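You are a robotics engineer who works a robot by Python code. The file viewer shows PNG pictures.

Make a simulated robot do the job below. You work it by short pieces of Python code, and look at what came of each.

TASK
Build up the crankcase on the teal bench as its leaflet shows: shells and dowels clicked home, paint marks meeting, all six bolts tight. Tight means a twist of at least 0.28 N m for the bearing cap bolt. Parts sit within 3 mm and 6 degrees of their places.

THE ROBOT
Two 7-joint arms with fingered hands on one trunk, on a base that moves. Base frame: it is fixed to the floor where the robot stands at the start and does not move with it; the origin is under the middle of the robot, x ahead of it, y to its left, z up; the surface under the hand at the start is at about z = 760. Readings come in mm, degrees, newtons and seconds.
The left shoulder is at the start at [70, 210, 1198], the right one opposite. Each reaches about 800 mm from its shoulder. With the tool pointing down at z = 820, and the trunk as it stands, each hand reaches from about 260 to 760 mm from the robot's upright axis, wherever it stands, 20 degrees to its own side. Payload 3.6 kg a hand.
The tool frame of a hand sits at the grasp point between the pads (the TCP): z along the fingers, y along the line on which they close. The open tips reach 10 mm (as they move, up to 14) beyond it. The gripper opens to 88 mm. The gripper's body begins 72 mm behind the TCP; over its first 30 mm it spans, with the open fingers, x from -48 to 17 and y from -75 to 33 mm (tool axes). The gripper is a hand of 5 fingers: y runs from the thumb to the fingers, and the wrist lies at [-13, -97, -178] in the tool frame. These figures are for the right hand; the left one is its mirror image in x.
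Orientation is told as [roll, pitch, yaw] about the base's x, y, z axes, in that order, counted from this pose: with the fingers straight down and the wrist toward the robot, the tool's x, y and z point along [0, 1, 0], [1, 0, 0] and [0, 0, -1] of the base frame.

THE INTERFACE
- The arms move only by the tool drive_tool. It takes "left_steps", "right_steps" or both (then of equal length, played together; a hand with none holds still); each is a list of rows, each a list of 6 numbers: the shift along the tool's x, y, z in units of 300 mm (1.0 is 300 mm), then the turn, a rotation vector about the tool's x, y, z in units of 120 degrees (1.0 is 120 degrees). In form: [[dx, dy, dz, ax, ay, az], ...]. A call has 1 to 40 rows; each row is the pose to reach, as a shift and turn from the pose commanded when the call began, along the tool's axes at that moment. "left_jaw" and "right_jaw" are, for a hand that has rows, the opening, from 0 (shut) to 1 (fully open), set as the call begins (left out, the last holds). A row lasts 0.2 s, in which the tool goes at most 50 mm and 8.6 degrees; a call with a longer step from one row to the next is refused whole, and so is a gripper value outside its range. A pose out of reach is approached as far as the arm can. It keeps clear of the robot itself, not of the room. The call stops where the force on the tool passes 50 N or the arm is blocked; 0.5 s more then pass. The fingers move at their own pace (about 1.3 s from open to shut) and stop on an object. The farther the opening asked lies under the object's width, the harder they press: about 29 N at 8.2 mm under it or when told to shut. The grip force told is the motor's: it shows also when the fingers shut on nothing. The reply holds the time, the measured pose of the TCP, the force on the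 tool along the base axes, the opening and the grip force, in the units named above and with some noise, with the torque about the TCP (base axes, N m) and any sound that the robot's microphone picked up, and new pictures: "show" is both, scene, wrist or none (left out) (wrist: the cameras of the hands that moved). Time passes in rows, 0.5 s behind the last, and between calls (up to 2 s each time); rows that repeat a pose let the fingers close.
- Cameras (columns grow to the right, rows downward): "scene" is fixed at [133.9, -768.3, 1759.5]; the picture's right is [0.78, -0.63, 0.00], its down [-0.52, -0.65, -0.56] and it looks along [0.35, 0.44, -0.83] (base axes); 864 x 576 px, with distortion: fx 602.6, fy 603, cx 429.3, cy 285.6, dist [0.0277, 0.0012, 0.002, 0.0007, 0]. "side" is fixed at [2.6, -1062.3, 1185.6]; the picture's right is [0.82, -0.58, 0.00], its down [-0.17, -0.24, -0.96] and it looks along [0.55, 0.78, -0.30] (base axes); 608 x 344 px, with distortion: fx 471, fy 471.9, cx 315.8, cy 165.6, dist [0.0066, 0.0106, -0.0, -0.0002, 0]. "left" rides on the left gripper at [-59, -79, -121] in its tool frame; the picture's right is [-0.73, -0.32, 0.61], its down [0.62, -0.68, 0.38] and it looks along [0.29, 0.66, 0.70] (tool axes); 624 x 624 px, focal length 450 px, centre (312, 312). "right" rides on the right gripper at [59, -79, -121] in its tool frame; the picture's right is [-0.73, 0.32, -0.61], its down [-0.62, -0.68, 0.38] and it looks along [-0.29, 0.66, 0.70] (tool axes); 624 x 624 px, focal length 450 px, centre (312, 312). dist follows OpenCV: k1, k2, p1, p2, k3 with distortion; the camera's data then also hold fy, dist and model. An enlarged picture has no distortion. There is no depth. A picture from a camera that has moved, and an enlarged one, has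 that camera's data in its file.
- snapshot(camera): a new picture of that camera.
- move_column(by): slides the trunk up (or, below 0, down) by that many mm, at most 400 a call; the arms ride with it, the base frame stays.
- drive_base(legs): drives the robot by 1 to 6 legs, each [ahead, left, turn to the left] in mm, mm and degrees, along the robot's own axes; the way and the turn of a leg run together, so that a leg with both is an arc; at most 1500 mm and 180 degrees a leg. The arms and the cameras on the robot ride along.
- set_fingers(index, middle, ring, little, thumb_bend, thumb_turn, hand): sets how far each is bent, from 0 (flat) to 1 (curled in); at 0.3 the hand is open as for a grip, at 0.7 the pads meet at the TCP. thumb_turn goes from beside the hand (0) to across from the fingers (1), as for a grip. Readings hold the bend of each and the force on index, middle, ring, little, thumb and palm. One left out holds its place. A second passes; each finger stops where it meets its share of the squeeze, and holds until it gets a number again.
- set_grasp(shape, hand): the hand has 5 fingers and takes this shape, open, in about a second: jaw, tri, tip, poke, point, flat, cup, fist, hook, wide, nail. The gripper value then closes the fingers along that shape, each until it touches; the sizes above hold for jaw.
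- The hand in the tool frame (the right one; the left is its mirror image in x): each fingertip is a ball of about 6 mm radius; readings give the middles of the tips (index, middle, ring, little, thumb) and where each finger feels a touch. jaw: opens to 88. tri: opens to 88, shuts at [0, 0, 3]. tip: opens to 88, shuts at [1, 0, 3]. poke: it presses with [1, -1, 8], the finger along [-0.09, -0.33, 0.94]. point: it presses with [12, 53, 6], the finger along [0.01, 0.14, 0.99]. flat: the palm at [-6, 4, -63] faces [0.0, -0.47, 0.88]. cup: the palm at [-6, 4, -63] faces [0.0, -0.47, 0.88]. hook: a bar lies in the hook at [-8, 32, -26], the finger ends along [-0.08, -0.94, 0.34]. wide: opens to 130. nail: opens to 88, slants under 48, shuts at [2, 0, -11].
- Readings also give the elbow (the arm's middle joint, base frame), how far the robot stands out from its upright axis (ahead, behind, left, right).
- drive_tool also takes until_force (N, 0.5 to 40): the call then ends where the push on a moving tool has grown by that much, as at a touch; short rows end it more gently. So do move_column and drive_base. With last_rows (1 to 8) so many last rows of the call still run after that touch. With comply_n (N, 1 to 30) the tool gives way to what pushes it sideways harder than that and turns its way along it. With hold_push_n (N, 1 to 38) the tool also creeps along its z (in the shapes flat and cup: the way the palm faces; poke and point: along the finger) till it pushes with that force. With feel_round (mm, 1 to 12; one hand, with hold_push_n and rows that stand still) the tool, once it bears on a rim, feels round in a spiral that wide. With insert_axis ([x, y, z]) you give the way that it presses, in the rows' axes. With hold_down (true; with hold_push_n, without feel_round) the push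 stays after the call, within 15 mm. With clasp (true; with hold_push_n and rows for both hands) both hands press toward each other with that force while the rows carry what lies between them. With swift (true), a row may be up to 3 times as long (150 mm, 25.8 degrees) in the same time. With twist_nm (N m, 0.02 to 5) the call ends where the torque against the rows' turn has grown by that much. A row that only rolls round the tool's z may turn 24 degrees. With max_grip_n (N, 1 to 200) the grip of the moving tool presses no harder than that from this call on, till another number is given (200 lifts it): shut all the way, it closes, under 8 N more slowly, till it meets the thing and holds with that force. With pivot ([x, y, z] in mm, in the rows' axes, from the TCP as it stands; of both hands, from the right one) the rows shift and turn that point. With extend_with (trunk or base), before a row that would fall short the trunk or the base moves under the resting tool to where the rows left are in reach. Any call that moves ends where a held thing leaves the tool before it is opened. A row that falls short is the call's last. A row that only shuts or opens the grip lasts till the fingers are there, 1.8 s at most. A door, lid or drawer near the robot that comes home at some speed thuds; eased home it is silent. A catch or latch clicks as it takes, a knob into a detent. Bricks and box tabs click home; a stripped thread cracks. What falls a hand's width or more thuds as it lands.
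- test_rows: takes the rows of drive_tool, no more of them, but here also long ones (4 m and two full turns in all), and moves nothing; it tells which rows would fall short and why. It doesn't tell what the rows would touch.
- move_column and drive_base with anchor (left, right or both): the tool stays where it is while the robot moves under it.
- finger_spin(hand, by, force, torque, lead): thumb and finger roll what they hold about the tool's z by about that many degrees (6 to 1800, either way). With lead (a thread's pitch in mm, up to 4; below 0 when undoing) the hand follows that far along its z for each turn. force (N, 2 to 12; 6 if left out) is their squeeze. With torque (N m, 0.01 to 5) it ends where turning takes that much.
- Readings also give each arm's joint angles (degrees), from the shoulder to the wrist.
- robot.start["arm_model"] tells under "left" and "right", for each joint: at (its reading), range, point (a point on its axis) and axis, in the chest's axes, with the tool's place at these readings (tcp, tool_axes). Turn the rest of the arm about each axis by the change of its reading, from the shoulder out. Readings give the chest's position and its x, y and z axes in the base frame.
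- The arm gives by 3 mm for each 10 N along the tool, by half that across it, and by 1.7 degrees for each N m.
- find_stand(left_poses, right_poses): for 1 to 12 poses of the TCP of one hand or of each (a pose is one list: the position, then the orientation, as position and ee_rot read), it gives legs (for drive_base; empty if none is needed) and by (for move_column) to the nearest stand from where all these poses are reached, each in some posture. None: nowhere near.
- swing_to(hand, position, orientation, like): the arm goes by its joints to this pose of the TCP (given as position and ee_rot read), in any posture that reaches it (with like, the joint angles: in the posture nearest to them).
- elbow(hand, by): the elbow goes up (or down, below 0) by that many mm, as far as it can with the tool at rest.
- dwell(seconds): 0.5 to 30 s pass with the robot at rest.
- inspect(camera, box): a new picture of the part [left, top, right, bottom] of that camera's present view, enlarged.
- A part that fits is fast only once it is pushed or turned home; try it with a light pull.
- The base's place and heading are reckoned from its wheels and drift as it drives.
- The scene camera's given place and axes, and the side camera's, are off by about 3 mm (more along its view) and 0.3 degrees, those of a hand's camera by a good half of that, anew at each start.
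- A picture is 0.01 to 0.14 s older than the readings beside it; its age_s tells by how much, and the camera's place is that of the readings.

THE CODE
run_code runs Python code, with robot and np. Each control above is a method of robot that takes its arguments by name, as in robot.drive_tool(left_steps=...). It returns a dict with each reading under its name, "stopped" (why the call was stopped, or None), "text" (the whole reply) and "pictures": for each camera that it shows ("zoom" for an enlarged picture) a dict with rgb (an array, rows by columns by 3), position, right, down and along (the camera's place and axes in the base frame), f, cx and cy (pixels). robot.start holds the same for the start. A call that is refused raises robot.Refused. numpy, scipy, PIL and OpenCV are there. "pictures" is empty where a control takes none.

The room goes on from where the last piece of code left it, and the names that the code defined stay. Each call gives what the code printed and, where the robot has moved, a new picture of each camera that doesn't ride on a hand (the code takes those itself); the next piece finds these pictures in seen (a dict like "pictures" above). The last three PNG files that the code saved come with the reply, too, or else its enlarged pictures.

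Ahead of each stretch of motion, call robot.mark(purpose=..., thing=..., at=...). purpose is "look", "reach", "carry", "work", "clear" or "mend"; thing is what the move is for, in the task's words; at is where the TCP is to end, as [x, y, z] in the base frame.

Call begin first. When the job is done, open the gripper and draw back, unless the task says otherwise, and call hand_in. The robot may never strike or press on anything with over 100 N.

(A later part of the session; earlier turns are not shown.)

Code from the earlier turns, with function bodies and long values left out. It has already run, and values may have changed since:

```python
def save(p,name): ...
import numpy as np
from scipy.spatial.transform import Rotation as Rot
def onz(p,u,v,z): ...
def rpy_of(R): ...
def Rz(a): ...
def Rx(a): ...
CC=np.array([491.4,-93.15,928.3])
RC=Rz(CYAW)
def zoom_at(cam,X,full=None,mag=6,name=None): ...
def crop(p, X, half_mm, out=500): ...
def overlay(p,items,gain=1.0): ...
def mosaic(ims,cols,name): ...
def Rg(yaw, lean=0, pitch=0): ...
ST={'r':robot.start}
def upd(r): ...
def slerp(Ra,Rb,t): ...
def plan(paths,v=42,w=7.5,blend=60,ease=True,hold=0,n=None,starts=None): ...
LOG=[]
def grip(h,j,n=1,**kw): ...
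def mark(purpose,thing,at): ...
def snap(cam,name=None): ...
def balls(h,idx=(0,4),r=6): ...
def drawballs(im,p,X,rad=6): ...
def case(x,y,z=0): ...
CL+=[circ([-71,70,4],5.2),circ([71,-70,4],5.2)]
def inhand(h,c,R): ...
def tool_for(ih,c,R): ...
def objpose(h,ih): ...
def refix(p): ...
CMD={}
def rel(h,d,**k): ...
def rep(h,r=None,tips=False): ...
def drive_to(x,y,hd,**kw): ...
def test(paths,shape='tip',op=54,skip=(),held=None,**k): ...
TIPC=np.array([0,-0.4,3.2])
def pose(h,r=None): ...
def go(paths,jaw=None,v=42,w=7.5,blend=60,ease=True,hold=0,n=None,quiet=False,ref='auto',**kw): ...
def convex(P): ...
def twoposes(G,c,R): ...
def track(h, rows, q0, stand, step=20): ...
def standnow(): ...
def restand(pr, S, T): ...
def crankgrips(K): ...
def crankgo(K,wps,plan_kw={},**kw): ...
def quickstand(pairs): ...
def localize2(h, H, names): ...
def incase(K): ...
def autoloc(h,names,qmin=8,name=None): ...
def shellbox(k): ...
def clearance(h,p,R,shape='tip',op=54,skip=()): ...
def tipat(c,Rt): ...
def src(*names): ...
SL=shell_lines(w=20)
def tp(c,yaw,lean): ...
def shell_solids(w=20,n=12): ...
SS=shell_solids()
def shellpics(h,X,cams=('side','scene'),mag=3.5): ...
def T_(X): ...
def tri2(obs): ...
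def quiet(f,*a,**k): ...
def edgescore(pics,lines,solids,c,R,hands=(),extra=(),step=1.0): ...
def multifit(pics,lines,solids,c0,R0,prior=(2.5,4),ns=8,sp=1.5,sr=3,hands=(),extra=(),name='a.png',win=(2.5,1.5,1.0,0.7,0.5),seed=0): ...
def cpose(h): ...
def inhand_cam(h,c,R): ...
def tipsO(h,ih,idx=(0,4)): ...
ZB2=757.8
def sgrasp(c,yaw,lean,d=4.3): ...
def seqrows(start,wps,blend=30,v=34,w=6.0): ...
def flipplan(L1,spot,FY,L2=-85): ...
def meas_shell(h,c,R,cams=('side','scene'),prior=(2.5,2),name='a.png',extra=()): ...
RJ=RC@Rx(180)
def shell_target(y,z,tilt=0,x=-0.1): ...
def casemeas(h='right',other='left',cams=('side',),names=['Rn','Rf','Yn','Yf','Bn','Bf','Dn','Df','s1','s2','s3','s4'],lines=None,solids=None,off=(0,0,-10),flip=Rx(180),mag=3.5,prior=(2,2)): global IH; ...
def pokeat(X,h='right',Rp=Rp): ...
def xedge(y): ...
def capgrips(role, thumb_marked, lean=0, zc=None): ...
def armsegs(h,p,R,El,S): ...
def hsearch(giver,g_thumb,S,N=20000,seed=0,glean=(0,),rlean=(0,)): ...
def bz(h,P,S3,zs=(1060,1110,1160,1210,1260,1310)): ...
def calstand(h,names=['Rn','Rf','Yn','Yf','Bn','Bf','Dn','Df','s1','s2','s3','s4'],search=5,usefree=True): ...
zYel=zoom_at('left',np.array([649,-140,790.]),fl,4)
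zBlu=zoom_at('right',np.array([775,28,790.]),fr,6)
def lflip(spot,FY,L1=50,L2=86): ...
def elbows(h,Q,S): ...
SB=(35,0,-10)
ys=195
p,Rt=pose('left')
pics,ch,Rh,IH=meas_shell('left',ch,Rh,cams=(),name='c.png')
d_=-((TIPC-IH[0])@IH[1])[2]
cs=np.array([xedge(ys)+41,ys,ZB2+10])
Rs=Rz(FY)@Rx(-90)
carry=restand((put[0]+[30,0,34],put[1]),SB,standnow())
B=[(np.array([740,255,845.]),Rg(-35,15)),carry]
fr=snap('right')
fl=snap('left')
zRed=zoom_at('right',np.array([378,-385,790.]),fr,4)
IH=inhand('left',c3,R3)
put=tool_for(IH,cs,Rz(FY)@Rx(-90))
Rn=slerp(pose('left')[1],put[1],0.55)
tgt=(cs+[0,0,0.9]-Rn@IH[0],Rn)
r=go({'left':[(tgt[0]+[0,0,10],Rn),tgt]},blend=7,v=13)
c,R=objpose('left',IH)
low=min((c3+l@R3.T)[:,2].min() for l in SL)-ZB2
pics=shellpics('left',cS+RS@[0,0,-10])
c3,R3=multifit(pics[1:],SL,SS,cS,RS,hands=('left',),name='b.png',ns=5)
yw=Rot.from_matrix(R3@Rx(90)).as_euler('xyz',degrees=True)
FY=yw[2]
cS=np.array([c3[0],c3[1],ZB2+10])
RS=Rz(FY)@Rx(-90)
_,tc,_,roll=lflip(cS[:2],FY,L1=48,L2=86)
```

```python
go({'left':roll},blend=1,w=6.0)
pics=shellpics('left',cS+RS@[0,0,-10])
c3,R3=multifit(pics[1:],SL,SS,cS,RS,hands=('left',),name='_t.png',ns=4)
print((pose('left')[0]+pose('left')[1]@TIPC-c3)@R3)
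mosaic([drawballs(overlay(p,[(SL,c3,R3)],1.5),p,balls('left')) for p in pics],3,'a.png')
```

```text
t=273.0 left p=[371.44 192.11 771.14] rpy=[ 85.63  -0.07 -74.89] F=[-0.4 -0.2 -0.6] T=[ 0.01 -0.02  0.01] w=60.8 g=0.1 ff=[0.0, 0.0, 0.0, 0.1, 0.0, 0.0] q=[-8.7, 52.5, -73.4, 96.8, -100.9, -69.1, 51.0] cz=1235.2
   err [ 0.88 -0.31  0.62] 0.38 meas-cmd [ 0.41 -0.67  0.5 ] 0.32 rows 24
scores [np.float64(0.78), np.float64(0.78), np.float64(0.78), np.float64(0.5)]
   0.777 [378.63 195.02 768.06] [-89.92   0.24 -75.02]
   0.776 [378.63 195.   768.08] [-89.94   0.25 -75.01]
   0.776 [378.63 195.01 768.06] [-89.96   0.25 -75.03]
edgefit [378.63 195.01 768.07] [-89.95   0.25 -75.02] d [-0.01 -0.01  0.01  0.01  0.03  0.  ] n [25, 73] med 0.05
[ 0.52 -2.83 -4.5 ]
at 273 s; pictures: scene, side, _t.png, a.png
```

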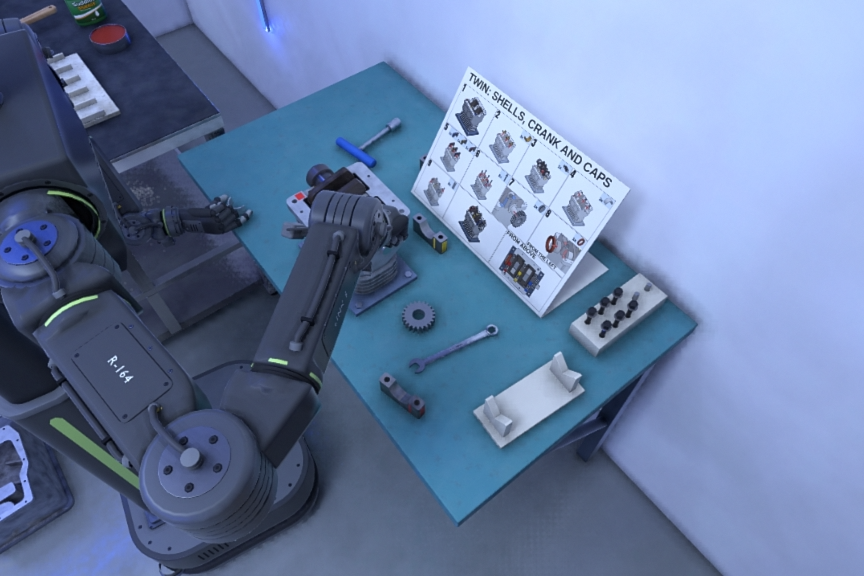

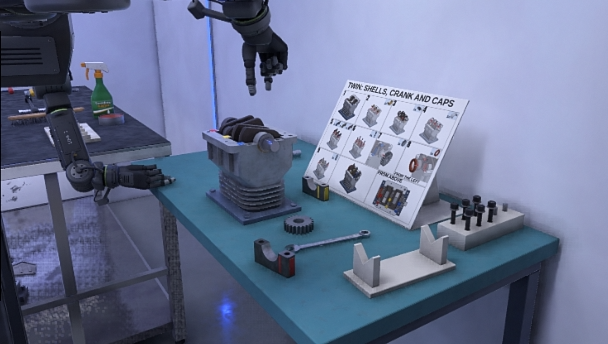

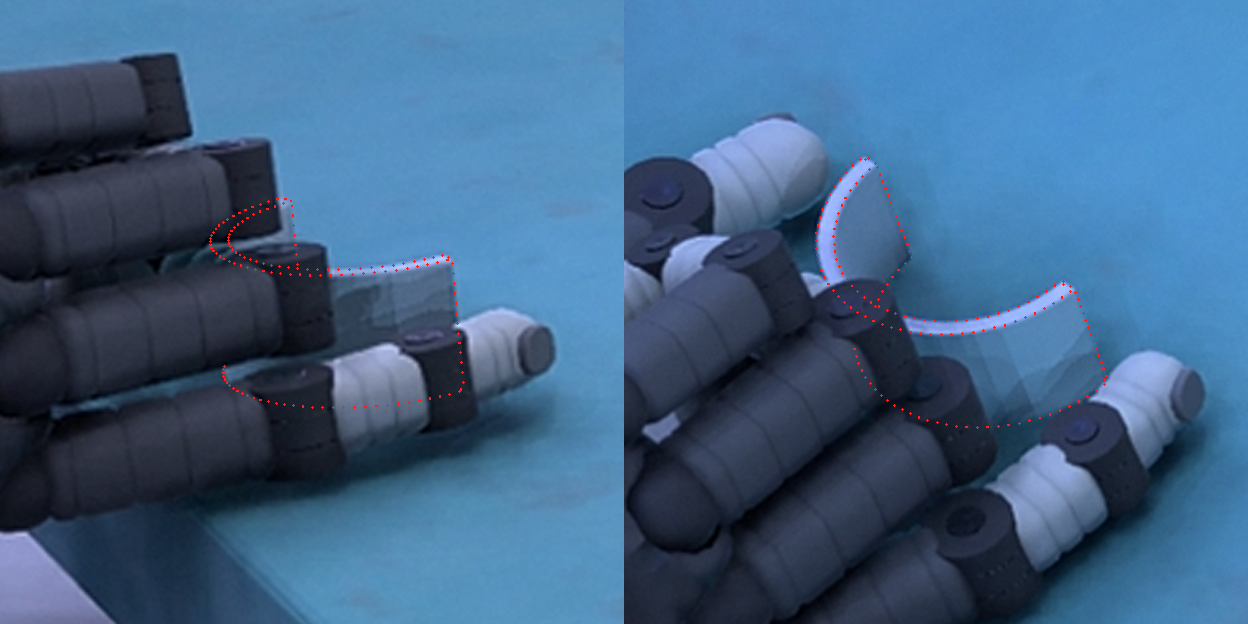

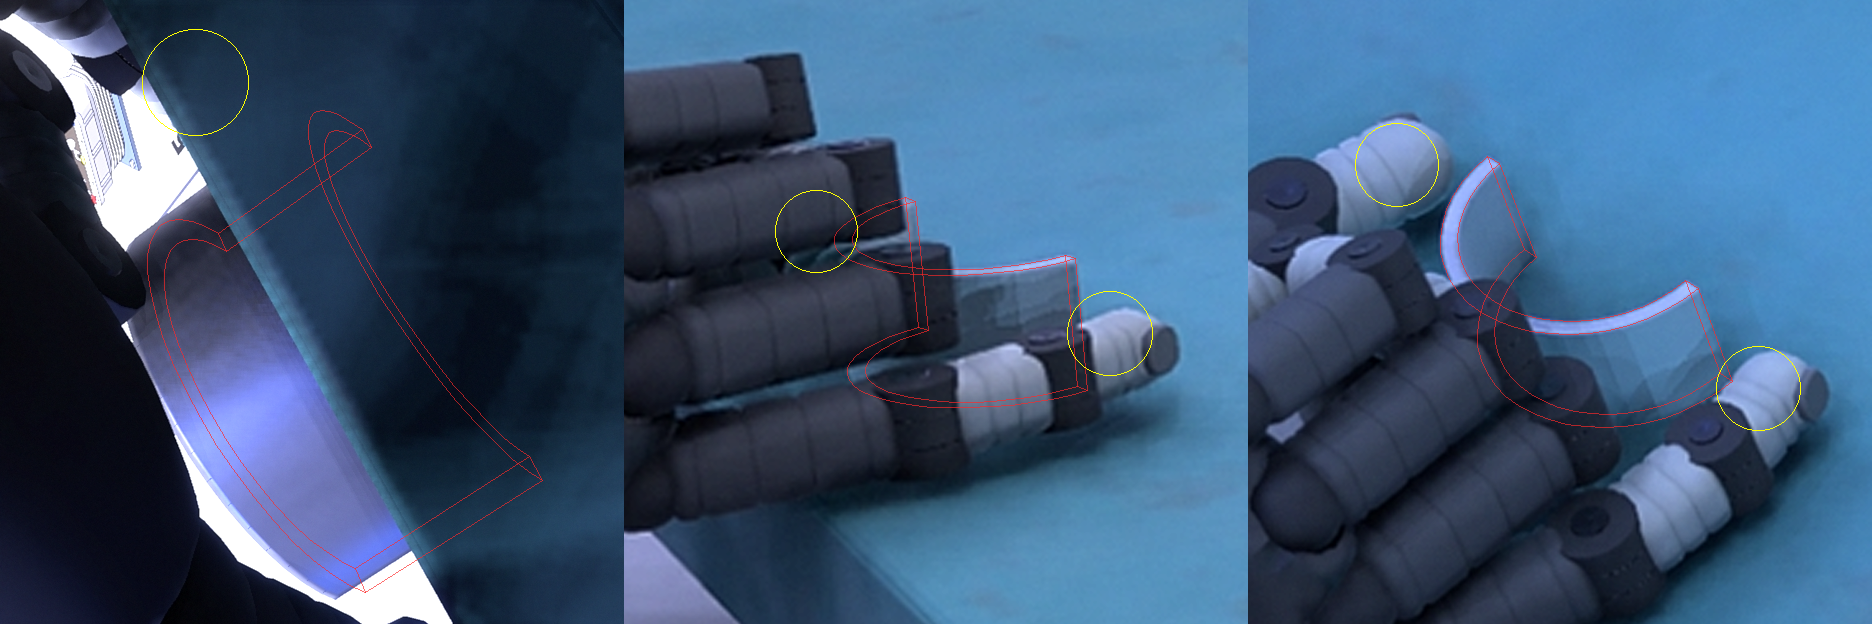

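```python
p,Rt=pose('left')
go({'left':[(p+RS@np.array([-0.5,0.8,-0.2]),Rt)]},jaw={'left':0},n=1,hold=6,max_grip_n=5)
r=ST['r']; assert 33<r['left_gripper_width']<40 and r['left_finger_force']>3.5
pics=shellpics('left',cS+RS@[0,0,-10])
c3,R3=multifit(pics[1:],SL,SS,cS,RS,hands=('left',),name='c.png',ns=5)
IH=inhand('left',c3,R3); tpc=(TIPC-IH[0])@IH[1]; print(tpc); assert 2<-tpc[2]<6 and np.linalg.norm(c3-cS)<2.5
hov=tool_for(IH,case(0,75,42),RC@Rx(-1)@Rx(180)); print(hov[0],rpy_of(hov[1]))
p,Rt=pose('left'); st=standnow()+(1235,)
Dp=[(p+[0,0,26],slerp(Rt,Rg(FY,70),0.5)),(np.array([440,200,835.]),Rg(-60,32)),(np.array([500,160,930.]),Rg(-36,6)),(np.array([505,65,1000.]),Rg(-14,-4)),(hov[0]+[0,12,16],hov[1]),hov]
P=test({'left':Dp},op=38,blend=[15,40,50,40,14],v=32,w=6)
v,Q=track('left',P['left'],ST['r']['left_joint angles'],st); print(v); assert v>7
mark('carry','third upper (silver) shell',tool_for(IH,case(0,75,4),RJ)[0])
r=go({'left':Dp},blend=[15,40,50,40,14],v=32,w=6)
if not r['stopped']: pj,c5,R5=casemeas('left','right',cams=('side',),prior=(2.5,3))
```

```text
t=275.5 left p=[370.32 192.77 770.26] rpy=[ 85.6   0.  -74.8] F=[ 0.7  0.6 -0.1] T=[-0.02 -0.01  0.02] w=37.2 g=5.3 ff=[4.5, 0.0, 0.0, 0.0, 4.6, 0.0] q=[-8.7, 52.5, -73.4, 96.7, -100.9, -69.2, 51.0] cz=1235.2
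   err [-0.8   0.23 -0.08] 0.12 meas-cmd [-0.82 -0.14  0.22] 0.23 rows 7
scores [np.float64(0.82), np.float64(0.82), np.float64(0.82), np.float64(0.59), np.float64(0.53)]
   0.821 [378.55 197.03 768.06] [-90.21   0.2  -74.01]
   0.821 [378.55 197.02 768.07] [-90.2   0.2 -74. ]
   0.82 [378.54 197.03 768.06] [-90.21   0.19 -74.03]
edgefit [378.54 197.03 768.06] [-90.22   0.2  -74.02] d [-0.   -0.    0.    0.    0.01 -0.01] n [32, 72] med 0.05
[ 1.46 -1.93 -5.89]
[495.77 -16.27 979.26] [-5.18 -0.78 -0.95]
24 rows: ['every row is in reach']
left hand clearance {'bench': (11.9, 0, (0, -25, 3)), 'crankin': (11.4, 23, (0, -25, 3)), 'kflange': (14.2, 23, (0, -25, 3))} 
   arm (min,max over elbow, row) {} 
   margins [32, 32, 30, 26, 22, 19, 16, 14, 13, 12, 12, 11, 11, 11, 12, 12, 12, 11, 11, 11, 12, 15, 15, 15]
10.635679034583108
t=281.6 left p=[495.9  -15.56 978.41] rpy=[-5.14 -0.96 -0.99] F=[-0.6  0.  -0.6] T=[0.   0.02 0.02] w=36.9 g=4.8 ff=[4.4, 0.0, 0.1, 0.0, 4.4, 0.0] q=[93.8, 33.5, -111.6, 126.7, 41.8, -80.2, 114.1] cz=1238.1
   err [ 0.13  0.7  -0.85] 0.18 meas-cmd [ 0.17  0.96 -1.16] 0.25 rows 24
left ['Rn', 'Rf', 'Yf', 'Df', 's3', 's4']
localize left [-0.31  1.4   0.48  0.04  0.02 -0.07] res [0.01 0.08 0.04 0.02 0.04 0.02]
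right ['Bn', 'Bf', 'Dn', 'Df', 's1', 's2', 's3', 's4']
localize right [ 0.45  0.22  0.77 -0.01 -0.05 -0.04] res [0.03 0.1  0.04 0.06 0.04 0.07 0.05 0.02]
scores [np.float64(0.76), np.float64(0.76), np.float64(0.76), np.float64(0.76), np.float64(0.39)]
   0.759 [495.88 -14.22 968.93] [-177.25   -0.35   -1.28]
   0.759 [495.88 -14.22 968.93] [-177.24   -0.34   -1.28]
   0.759 [495.89 -14.22 968.93] [-177.24   -0.34   -1.28]
edgefit [495.87 -14.24 968.94] [-177.31   -0.34   -1.31] d [-0.01 -0.02  0.01 -0.07  0.01 -0.02] n [96, 127, 105] med 0.09
in case [ 1.88 79.35 40.72] [ 2.69 -0.34 -0.15]
TIPC in part [ 0.06 -0.39 -5.94] tips in case [[ 25.7   78.79  47.06]
 [-23.71  80.03  47.48]] [-5.04 -1.01 -1.06]
at 282 s; pictures: scene, side, c.png, _t.png, a.png
```

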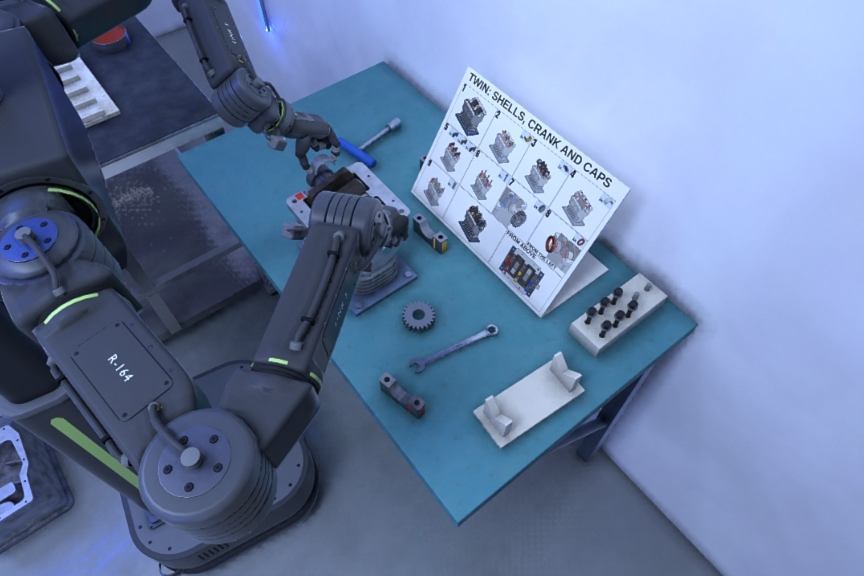

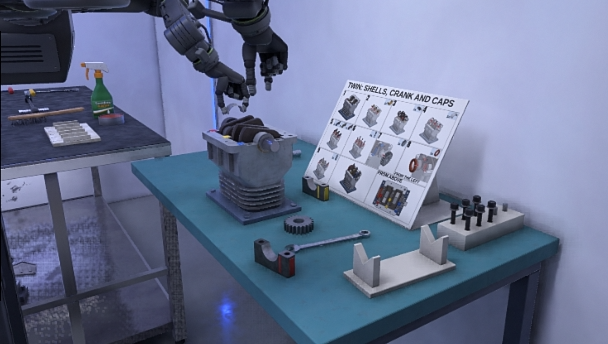

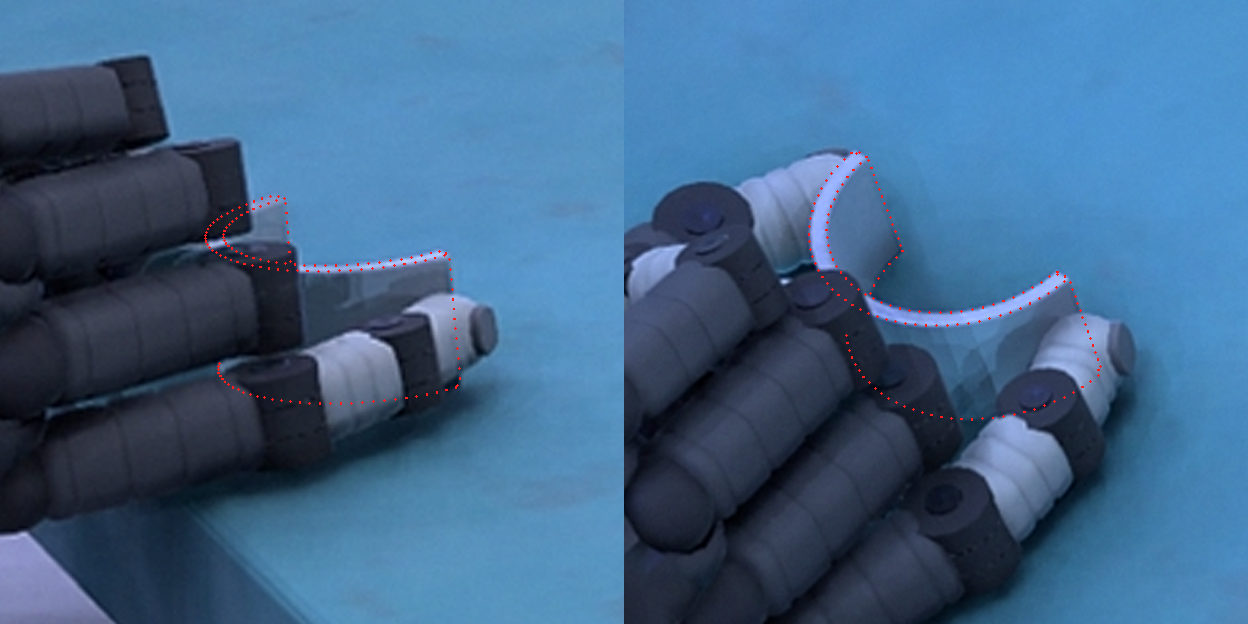

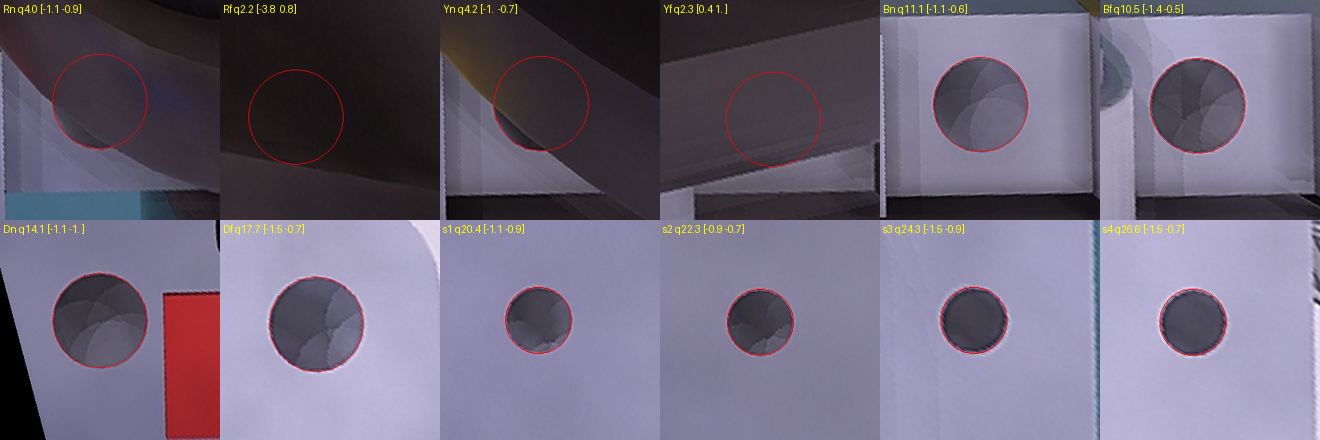

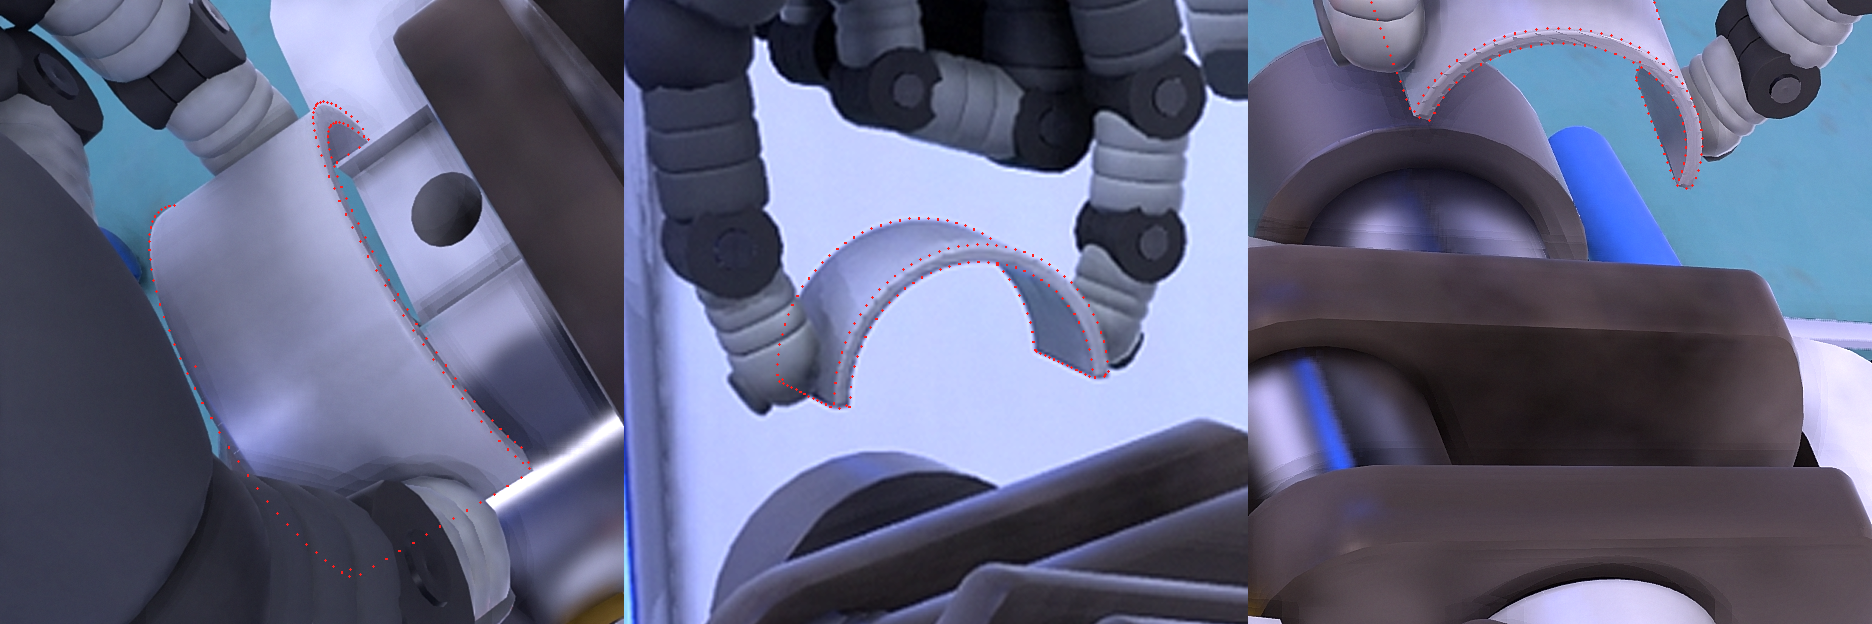

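```python
t1=shell_target(75.6,36,1.2); t2=shell_target(75.5,19,1.2)
P,rows=plan({'left':[t1,t2]},v=7,w=2.5,blend=2); print(robot.test_rows(**rows)['text'].split('\n')[0])
r=go({'left':[t1,t2]},blend=2,v=6,w=2.5,until_force=3)
pj,c5,R5=casemeas('left','right',cams=('side',))
```

```text
every row is in reach
t=283.2 left p=[494.02 -19.53 957.24] rpy=[-6.56 -0.41 -0.78] F=[ 0.2  0.3 -0.1] T=[-0.02  0.    0.03] w=36.9 g=4.8 ff=[4.4, 0.0, 0.0, 0.0, 4.4, 0.0] q=[97.3, 30.4, -119.2, 125.3, 40.5, -74.5, 120.8] cz=1236.0
   err [-0.22 -2.09  0.89] 0.29 meas-cmd [ 0.36  0.17 -0.01] 0.18 rows 6
left ['Rn', 'Yf', 'Df', 's1', 's3', 's4']
localize left [ 0.37  0.5   0.09 -0.01  0.01 -0.12] res [0.01 0.02 0.02 0.04 0.04 0.03]
right ['Bn', 'Bf', 'Dn', 'Df', 's1', 's2', 's3', 's4']
localize right [ 0.57  0.27  0.82 -0.   -0.03 -0.02] res [0.03 0.08 0.04 0.05 0.02 0.05 0.06 0.04]
scores [np.float64(0.81), np.float64(0.81), np.float64(0.8), np.float64(0.8), np.float64(0.77)]
   0.815 [494.51 -18.95 947.5 ] [-178.09    0.14   -0.67]
   0.806 [494.51 -18.94 947.48] [-178.05   -0.01   -0.65]
   0.802 [494.54 -18.91 947.47] [-177.99    0.03   -0.63]
edgefit [494.54 -18.91 947.47] [-177.98    0.09   -0.63] d [ 0.03  0.04 -0.03  0.1  -0.05  0.05] n [90, 88, 100] med 0.11
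in case [ 0.64 74.66 19.26] [2.02 0.09 0.53]
TIPC in part [-0.23 -0.05 -6.51] tips in case [[ 24.23  73.9   25.9 ]
 [-25.18  74.99  26.85]] [-6.56 -0.35 -0.86]
at 283 s; pictures: scene, side, _t.png, a.png
```

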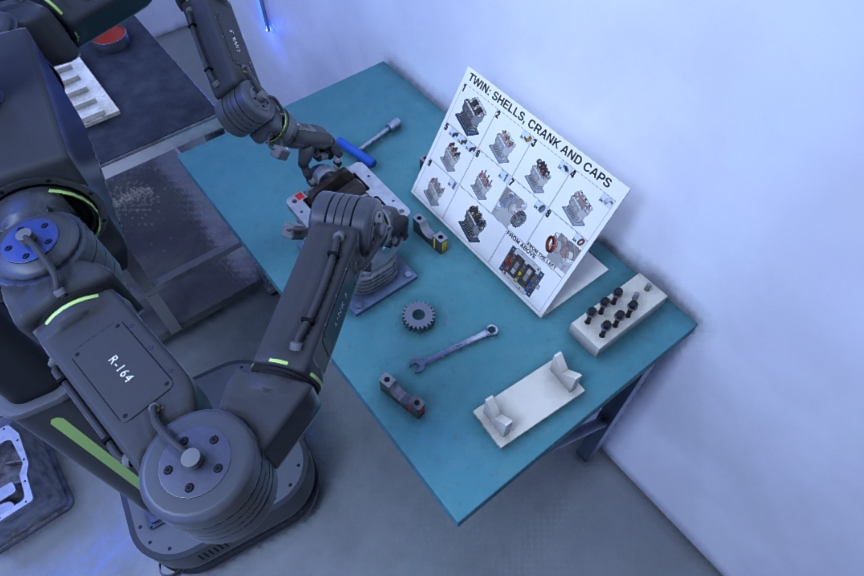

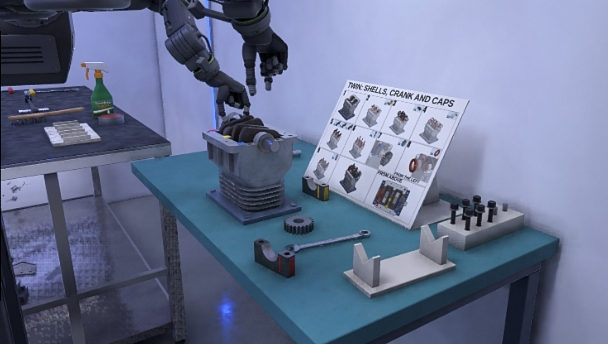

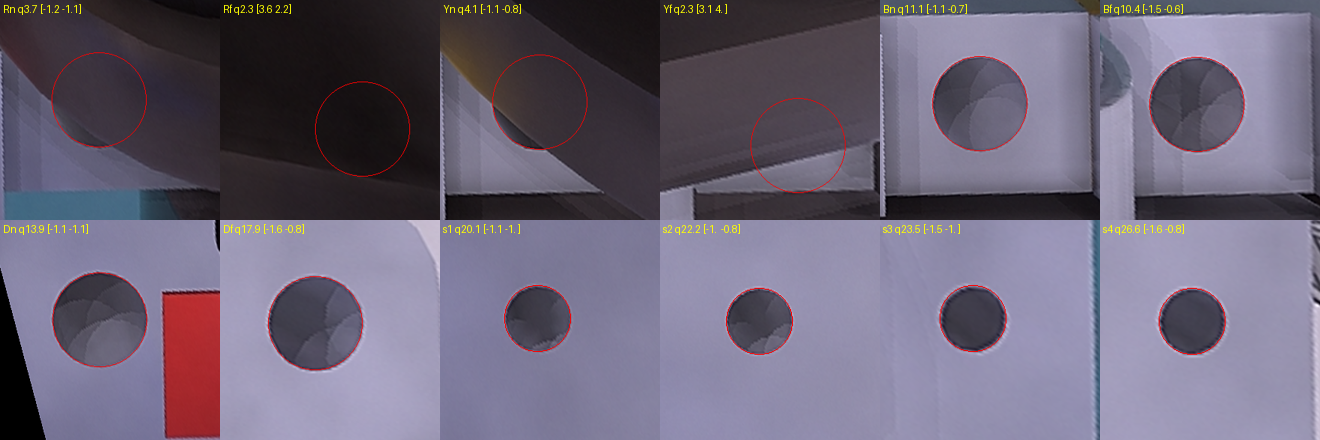

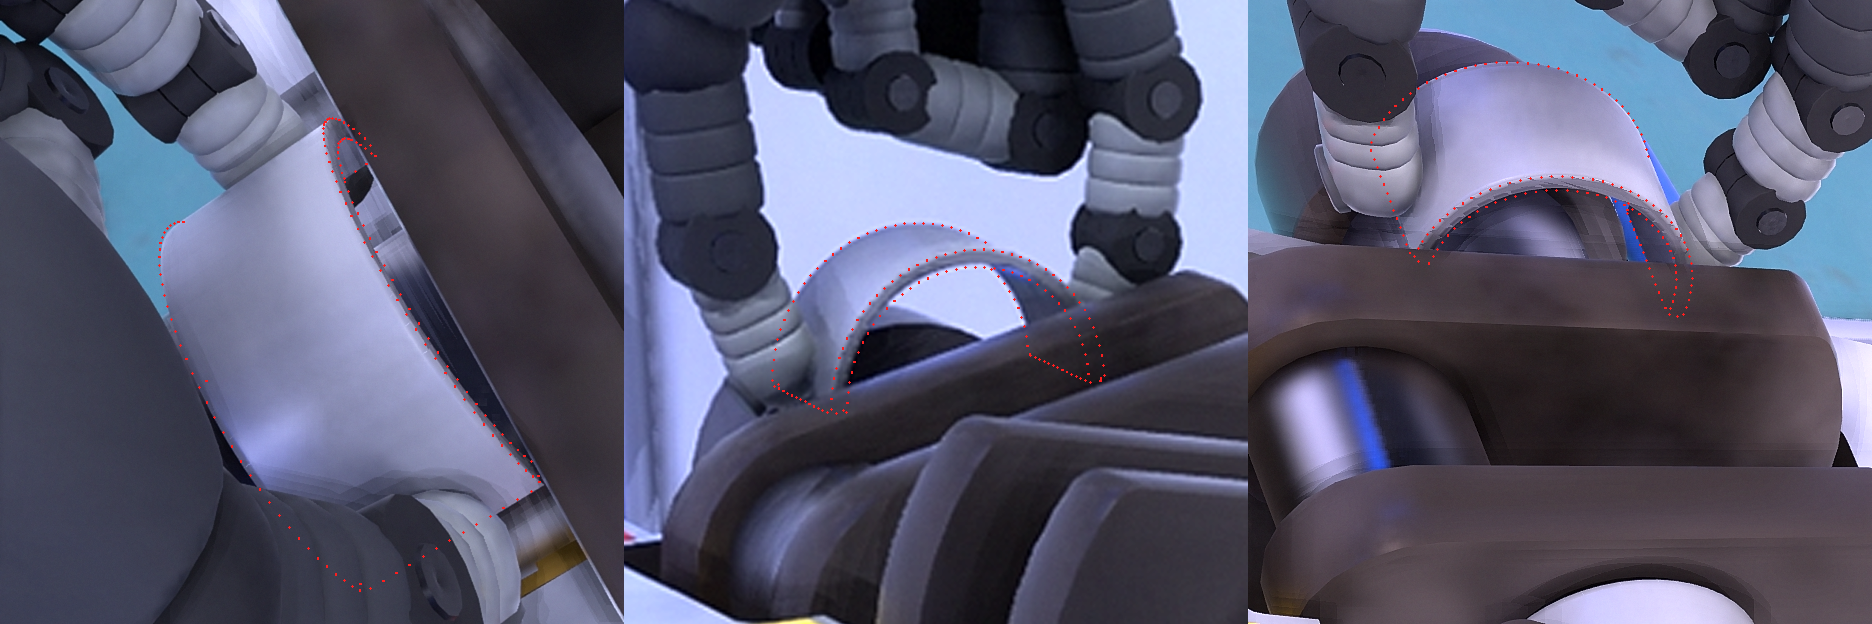

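```python
t1=shell_target(75.5,13,1.6); t2=shell_target(75.5,2.8,1.6)
r=go({'left':[t1,t2]},blend=2,v=5,w=2.5,until_force=2.5)
mark('clear','third upper (silver) shell',case(0,85,58))
grip('left',49/88)
p,Rt=pose('left')
go({'left':[(p+[0,2,28],Rt),(p+[0,10,48],Rt)]},blend=8,v=18)
IH=inhand('left',case(0,75.2,-0.2),RC@Rx(180))
pj,c5,R5=casemeas('left','right',cams=())
```

```text
t=284.9 left p=[493.24 -18.81 941.85] rpy=[-7.14 -0.38 -1.32] F=[-0.3  0.3 -0.2] T=[-0.01 -0.02  0.  ] w=36.9 g=5.0 ff=[4.3, 0.0, 0.1, 0.1, 4.4, 0.1] q=[94.8, 30.6, -120.2, 124.6, 37.1, -73.4, 121.5] cz=1236.0
   err [-0.73 -1.01  1.15] 0.18 meas-cmd [ 0.14 -0.14  1.46] 0.28 rows 6
t=286.5 left p=[493.18 -18.79 941.92] rpy=[-7.14 -0.39 -1.35] F=[ 0.2 -0.1 -0.4] T=[ 0.   -0.01 -0.04] w=48.9 g=0.0 ff=[0.0, 0.0, 0.1, 0.1, 0.0, 0.0] q=[94.8, 30.6, -120.2, 124.6, 37.0, -73.4, 121.5] cz=1236.0
  tips [[-0.1, 30.2, 3.0], [7.3, -3.7, -40.2], [21.1, -6.2, -46.6], [29.9, -7.0, -52.9], [0.0, -31.1, 2.4]] bend [0.47, 0.93, 0.95, 0.97, 0.48, 1.0]
t=287.9 left p=[492.5   -9.14 988.44] rpy=[-7.14 -0.33 -1.37] F=[ 0.1 -0.4 -0.9] T=[-0.01 -0.01  0.03] w=48.9 g=0.1 ff=[0.1, 0.1, 0.0, 0.0, 0.0, 0.0] q=[105.1, 32.5, -121.7, 129.2, 44.7, -71.7, 121.1] cz=1238.3
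   err [-0.68 -0.36 -1.48] 0.06 meas-cmd [-0.76 -0.48 -0.97] 0.26 rows 5
left ['Rn', 'Rf', 'Yf', 'Dn', 'Df', 's3', 's4']
localize left [ 0.5   1.2   0.29 -0.01 -0.01 -0.07] res [0.04 0.05 0.04 0.05 0.01 0.05 0.02]
right ['Bn', 'Bf', 'Dn', 'Df', 's1', 's2', 's3', 's4']
localize right [ 0.44  0.21  0.8  -0.01 -0.03 -0.03] res [0.04 0.1  0.05 0.06 0.03 0.07 0.07 0.03]
scores [np.float64(0.87), np.float64(0.87), np.float64(0.86), np.float64(0.84), np.float64(0.36)]
   0.867 [493.76 -17.88 927.84] [-179.43    3.85   -0.72]
   0.866 [493.76 -17.93 927.86] [-179.6     3.78   -0.81]
   0.864 [493.75 -17.93 927.86] [-179.6     3.81   -0.79]
edgefit [493.76 -17.9  927.85] [-179.52    3.9    -0.75] d [-0.01 -0.03  0.01 -0.08  0.05 -0.02] n [88, 39] med 0.05
in case [-0.16 75.65 -0.36] [0.48 3.9  0.41]
TIPC in part [ -5.14 -10.67 -56.93] tips in case [[ 29.11  85.65  57.23]
 [-32.19  86.04  57.53]] [-7.16 -0.27 -1.35]
at 288 s; pictures: scene, side, _t.png, a.png
```

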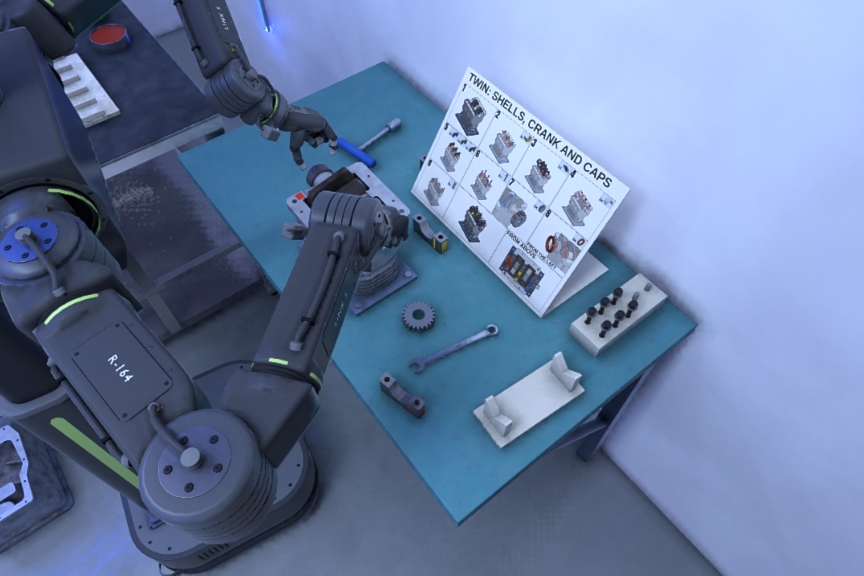

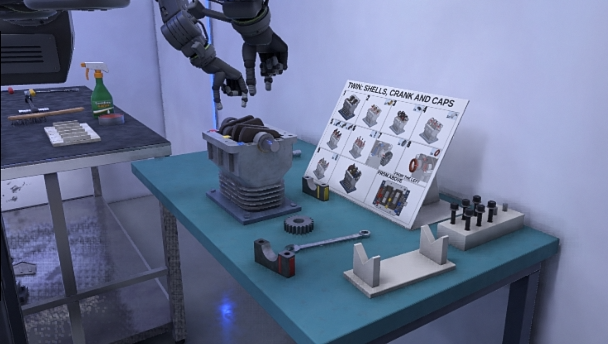

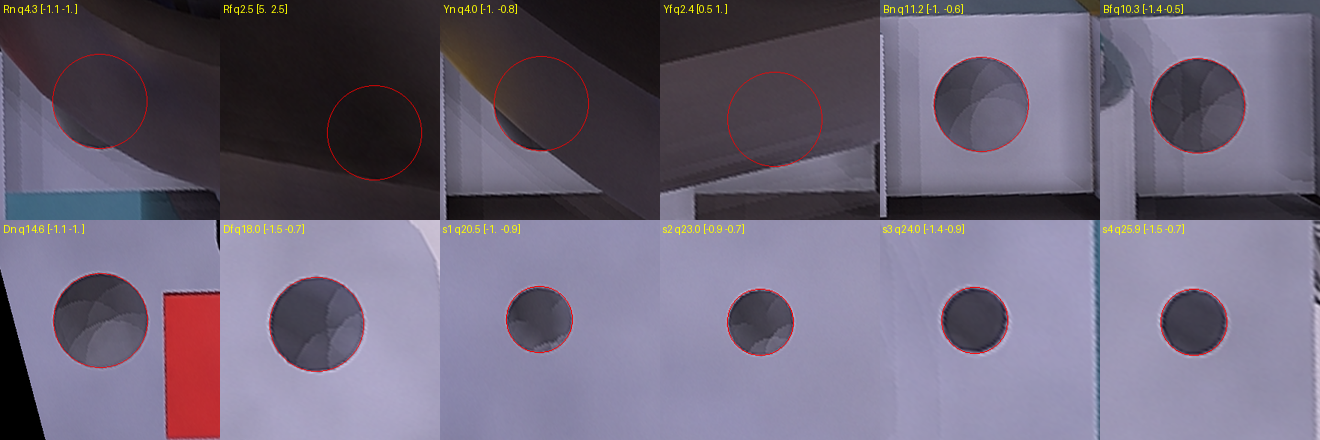

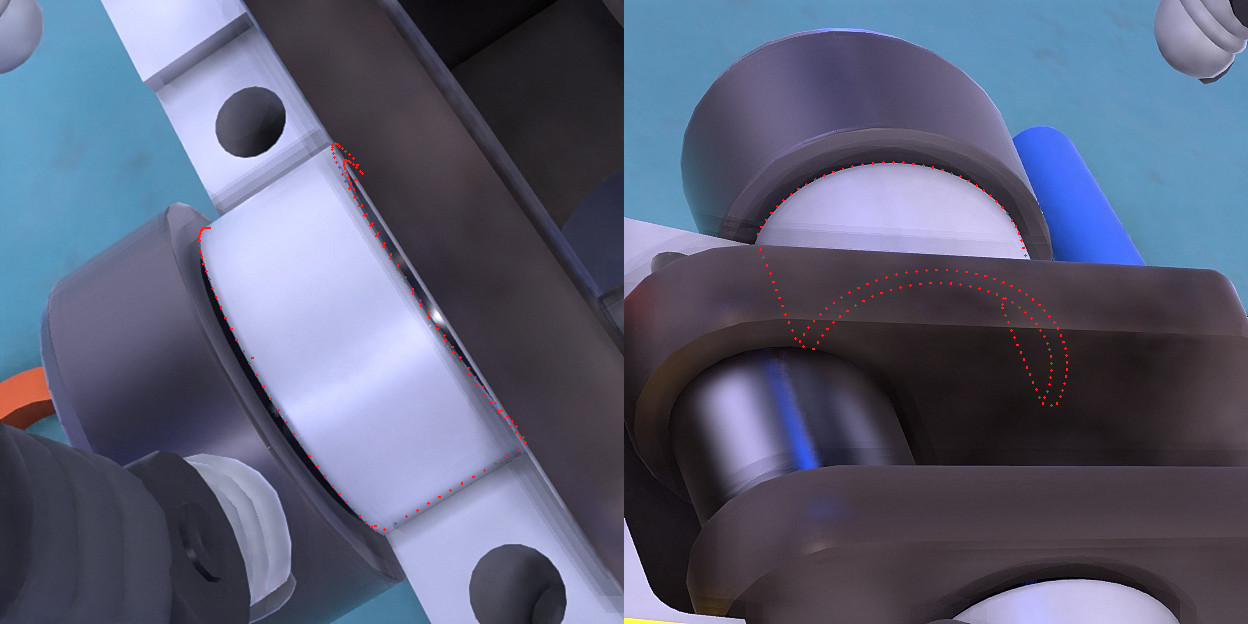

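```python
def cap_model(L=92.5,T=20,Hh=40,Rb=21.5,rc=3.5,rh=5.25):
    a=L/2;b=T/2; Ls=[]
    def corner(sx,sy,z):
        t=np.radians(np.linspace(0,90,6)); return np.c_[sx*(a-rc+rc*np.cos(t)),sy*(b-rc+rc*np.sin(t)),np.full(6,z)]
    for z in(0,Hh):
        for sx in(-1,1):
            Ls.append(np.vstack([[[sx*(Rb if z==0 else 0),-b,z]],corner(sx,-1,z)[::-1],corner(sx,1,z),[[sx*(Rb if z==0 else 0),b,z]]]))
            t=np.linspace(0,2*np.pi,25); Ls.append(np.c_[sx*34+rh*np.cos(t),rh*np.sin(t),np.full(25,z)])
    t=np.radians(np.linspace(0,180,25))
    for y in(-b,b): Ls.append(np.c_[Rb*np.cos(t),np.full(25,y),Rb*np.sin(t)])
    for sx in(-1,1): Ls.append(np.array([[sx*Rb,-b,0],[sx*Rb,b,0]]))
    S=[]; xs=np.r_[-a,Rb*np.cos(np.radians(np.linspace(180,0,13))),a]; zs=np.r_[0,Rb*np.sin(np.radians(np.linspace(180,0,13))),0]
    for i in range(len(xs)-1):
        if i in(0,len(xs)-2):
            sx=-1 if i==0 else 1; S.append(convex(np.vstack([corner(sx,sy,z) for sy in(-1,1) for z in(0,Hh)]+[[[sx*Rb,y,z] for y in(-b,b) for z in(0,Hh)]])))
        else: S.append(convex([[xs[j],y,z] for j in(i,i+1) for y in(-b,b) for z in(zs[j]+0.2,Hh)]))
    return Ls,S
CAPL,CAPS=cap_model()
def capR(yaw): return Rz(yaw)@Rx(180)      # upside down; marked end (-x) toward -yaw direction
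CAP={'yellow':(np.array([649,-140,ZB2+40]),capR(92)),'red':(np.array([380,-396.5,ZB2+40]),capR(102)),'blue':(np.array([804,28,ZB2+40]),capR(184))}
def fixedpics(X,half=60,cams=('side','scene')): return [crop(zoom_at(cam,X,None,5),X,half,624) for cam in cams]
c,R=CAP['yellow']; pY=fixedpics(c-[0,0,20])+[refix(zYel)]
CAP['yellow']=multifit(pY,CAPL,CAPS,c,R,name='a.png',ns=6,sp=1.5,sr=1.0,prior=(3,2))
c,R=CAP['red']; pR=fixedpics(c-[0,0,20])+[refix(zRed)]
CAP['red']=multifit(pR,CAPL,CAPS,c,R,name='b.png',ns=6,sp=1.5,sr=1.0,prior=(3,2))
for i in(37,43,44): print([l for l in LOG[i].split('\n') if 'finger forces' in l or 'finger_force' in l or 'width' in l])
fl=snap('left'); X=np.array([804,28,780.]); zB=zoom_at('left',X,fl,6); save(zB,'_t.png')
mosaic([overlay(zB,[(CAPL,*CAP['blue'])],1.3),overlay(refix(zBlu),[(CAPL,*CAP['blue'])],1.3),overlay(fixedpics(X,60,('scene',))[0],[(CAPL,*CAP['blue'])],1.3)],3,'c.png')
```

```text
scores [np.float64(0.95), np.float64(0.95), np.float64(0.95), np.float64(0.95), np.float64(0.95), np.float64(0.36)]
   0.946 [ 649.13 -140.36  798.51] [-179.97   -0.08   92.14]
   0.946 [ 649.13 -140.36  798.51] [-179.97   -0.08   92.14]
   0.946 [ 649.13 -140.36  798.51] [-179.97   -0.08   92.14]
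edgefit [ 649.13 -140.36  798.51] [-179.96   -0.09   92.14] d [-0.  0.  0.  0.  0.  0.] n [293, 307, 287] med 0.11
scores [np.float64(0.88), np.float64(0.88), np.float64(0.88), np.float64(0.88), np.float64(0.88), np.float64(0.28)]
   0.877 [ 379.67 -396.03  798.01] [179.83  -0.07 102.05]
   0.877 [ 379.66 -396.03  798.01] [179.83  -0.07 102.04]
   0.877 [ 379.66 -396.03  798.01] [179.83  -0.07 102.05]
edgefit [ 379.67 -396.03  798.01] [179.83  -0.07 102.04] d [ 0.  0. -0. -0. -0. -0.] n [297, 312, 98] med 0.08
['left_gripper_width: 0.0', 'left_finger_force: 0.1', 'left_finger forces: [0.0, 0.0, 0.0, 0.0, 0.0, 0.0]', 'right_gripper_width: 43.0', 'right_finger_force: 29.1', 'right_finger forces: [11.4, 7.2, 3.4, 3.1, 23.4, 0.1]']
['left_gripper_width: 26.7', 'left_finger_force: 28.9', 'left_finger forces: [25.6, 5.0, 0.0, 0.1, 22.8, 0.0]', 'right_gripper_width: 4.6', 'right_finger_force: 29.1', 'right_finger forces: [21.7, 4.5, 0.0, 0.0, 24.3, 0.0]']
['left_gripper_width: 26.7', 'left_finger_force: 29.2', 'left_finger forces: [23.1, 5.0, 0.0, 0.0, 21.9, 0.0]', 'right_gripper_width: 4.6', 'right_finger_force: 29.0', 'right_finger forces: [24.0, 1.9, 0.0, 0.0, 23.0, 0.1]']
at 288 s; pictures: b.png, _t.png, c.png
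```

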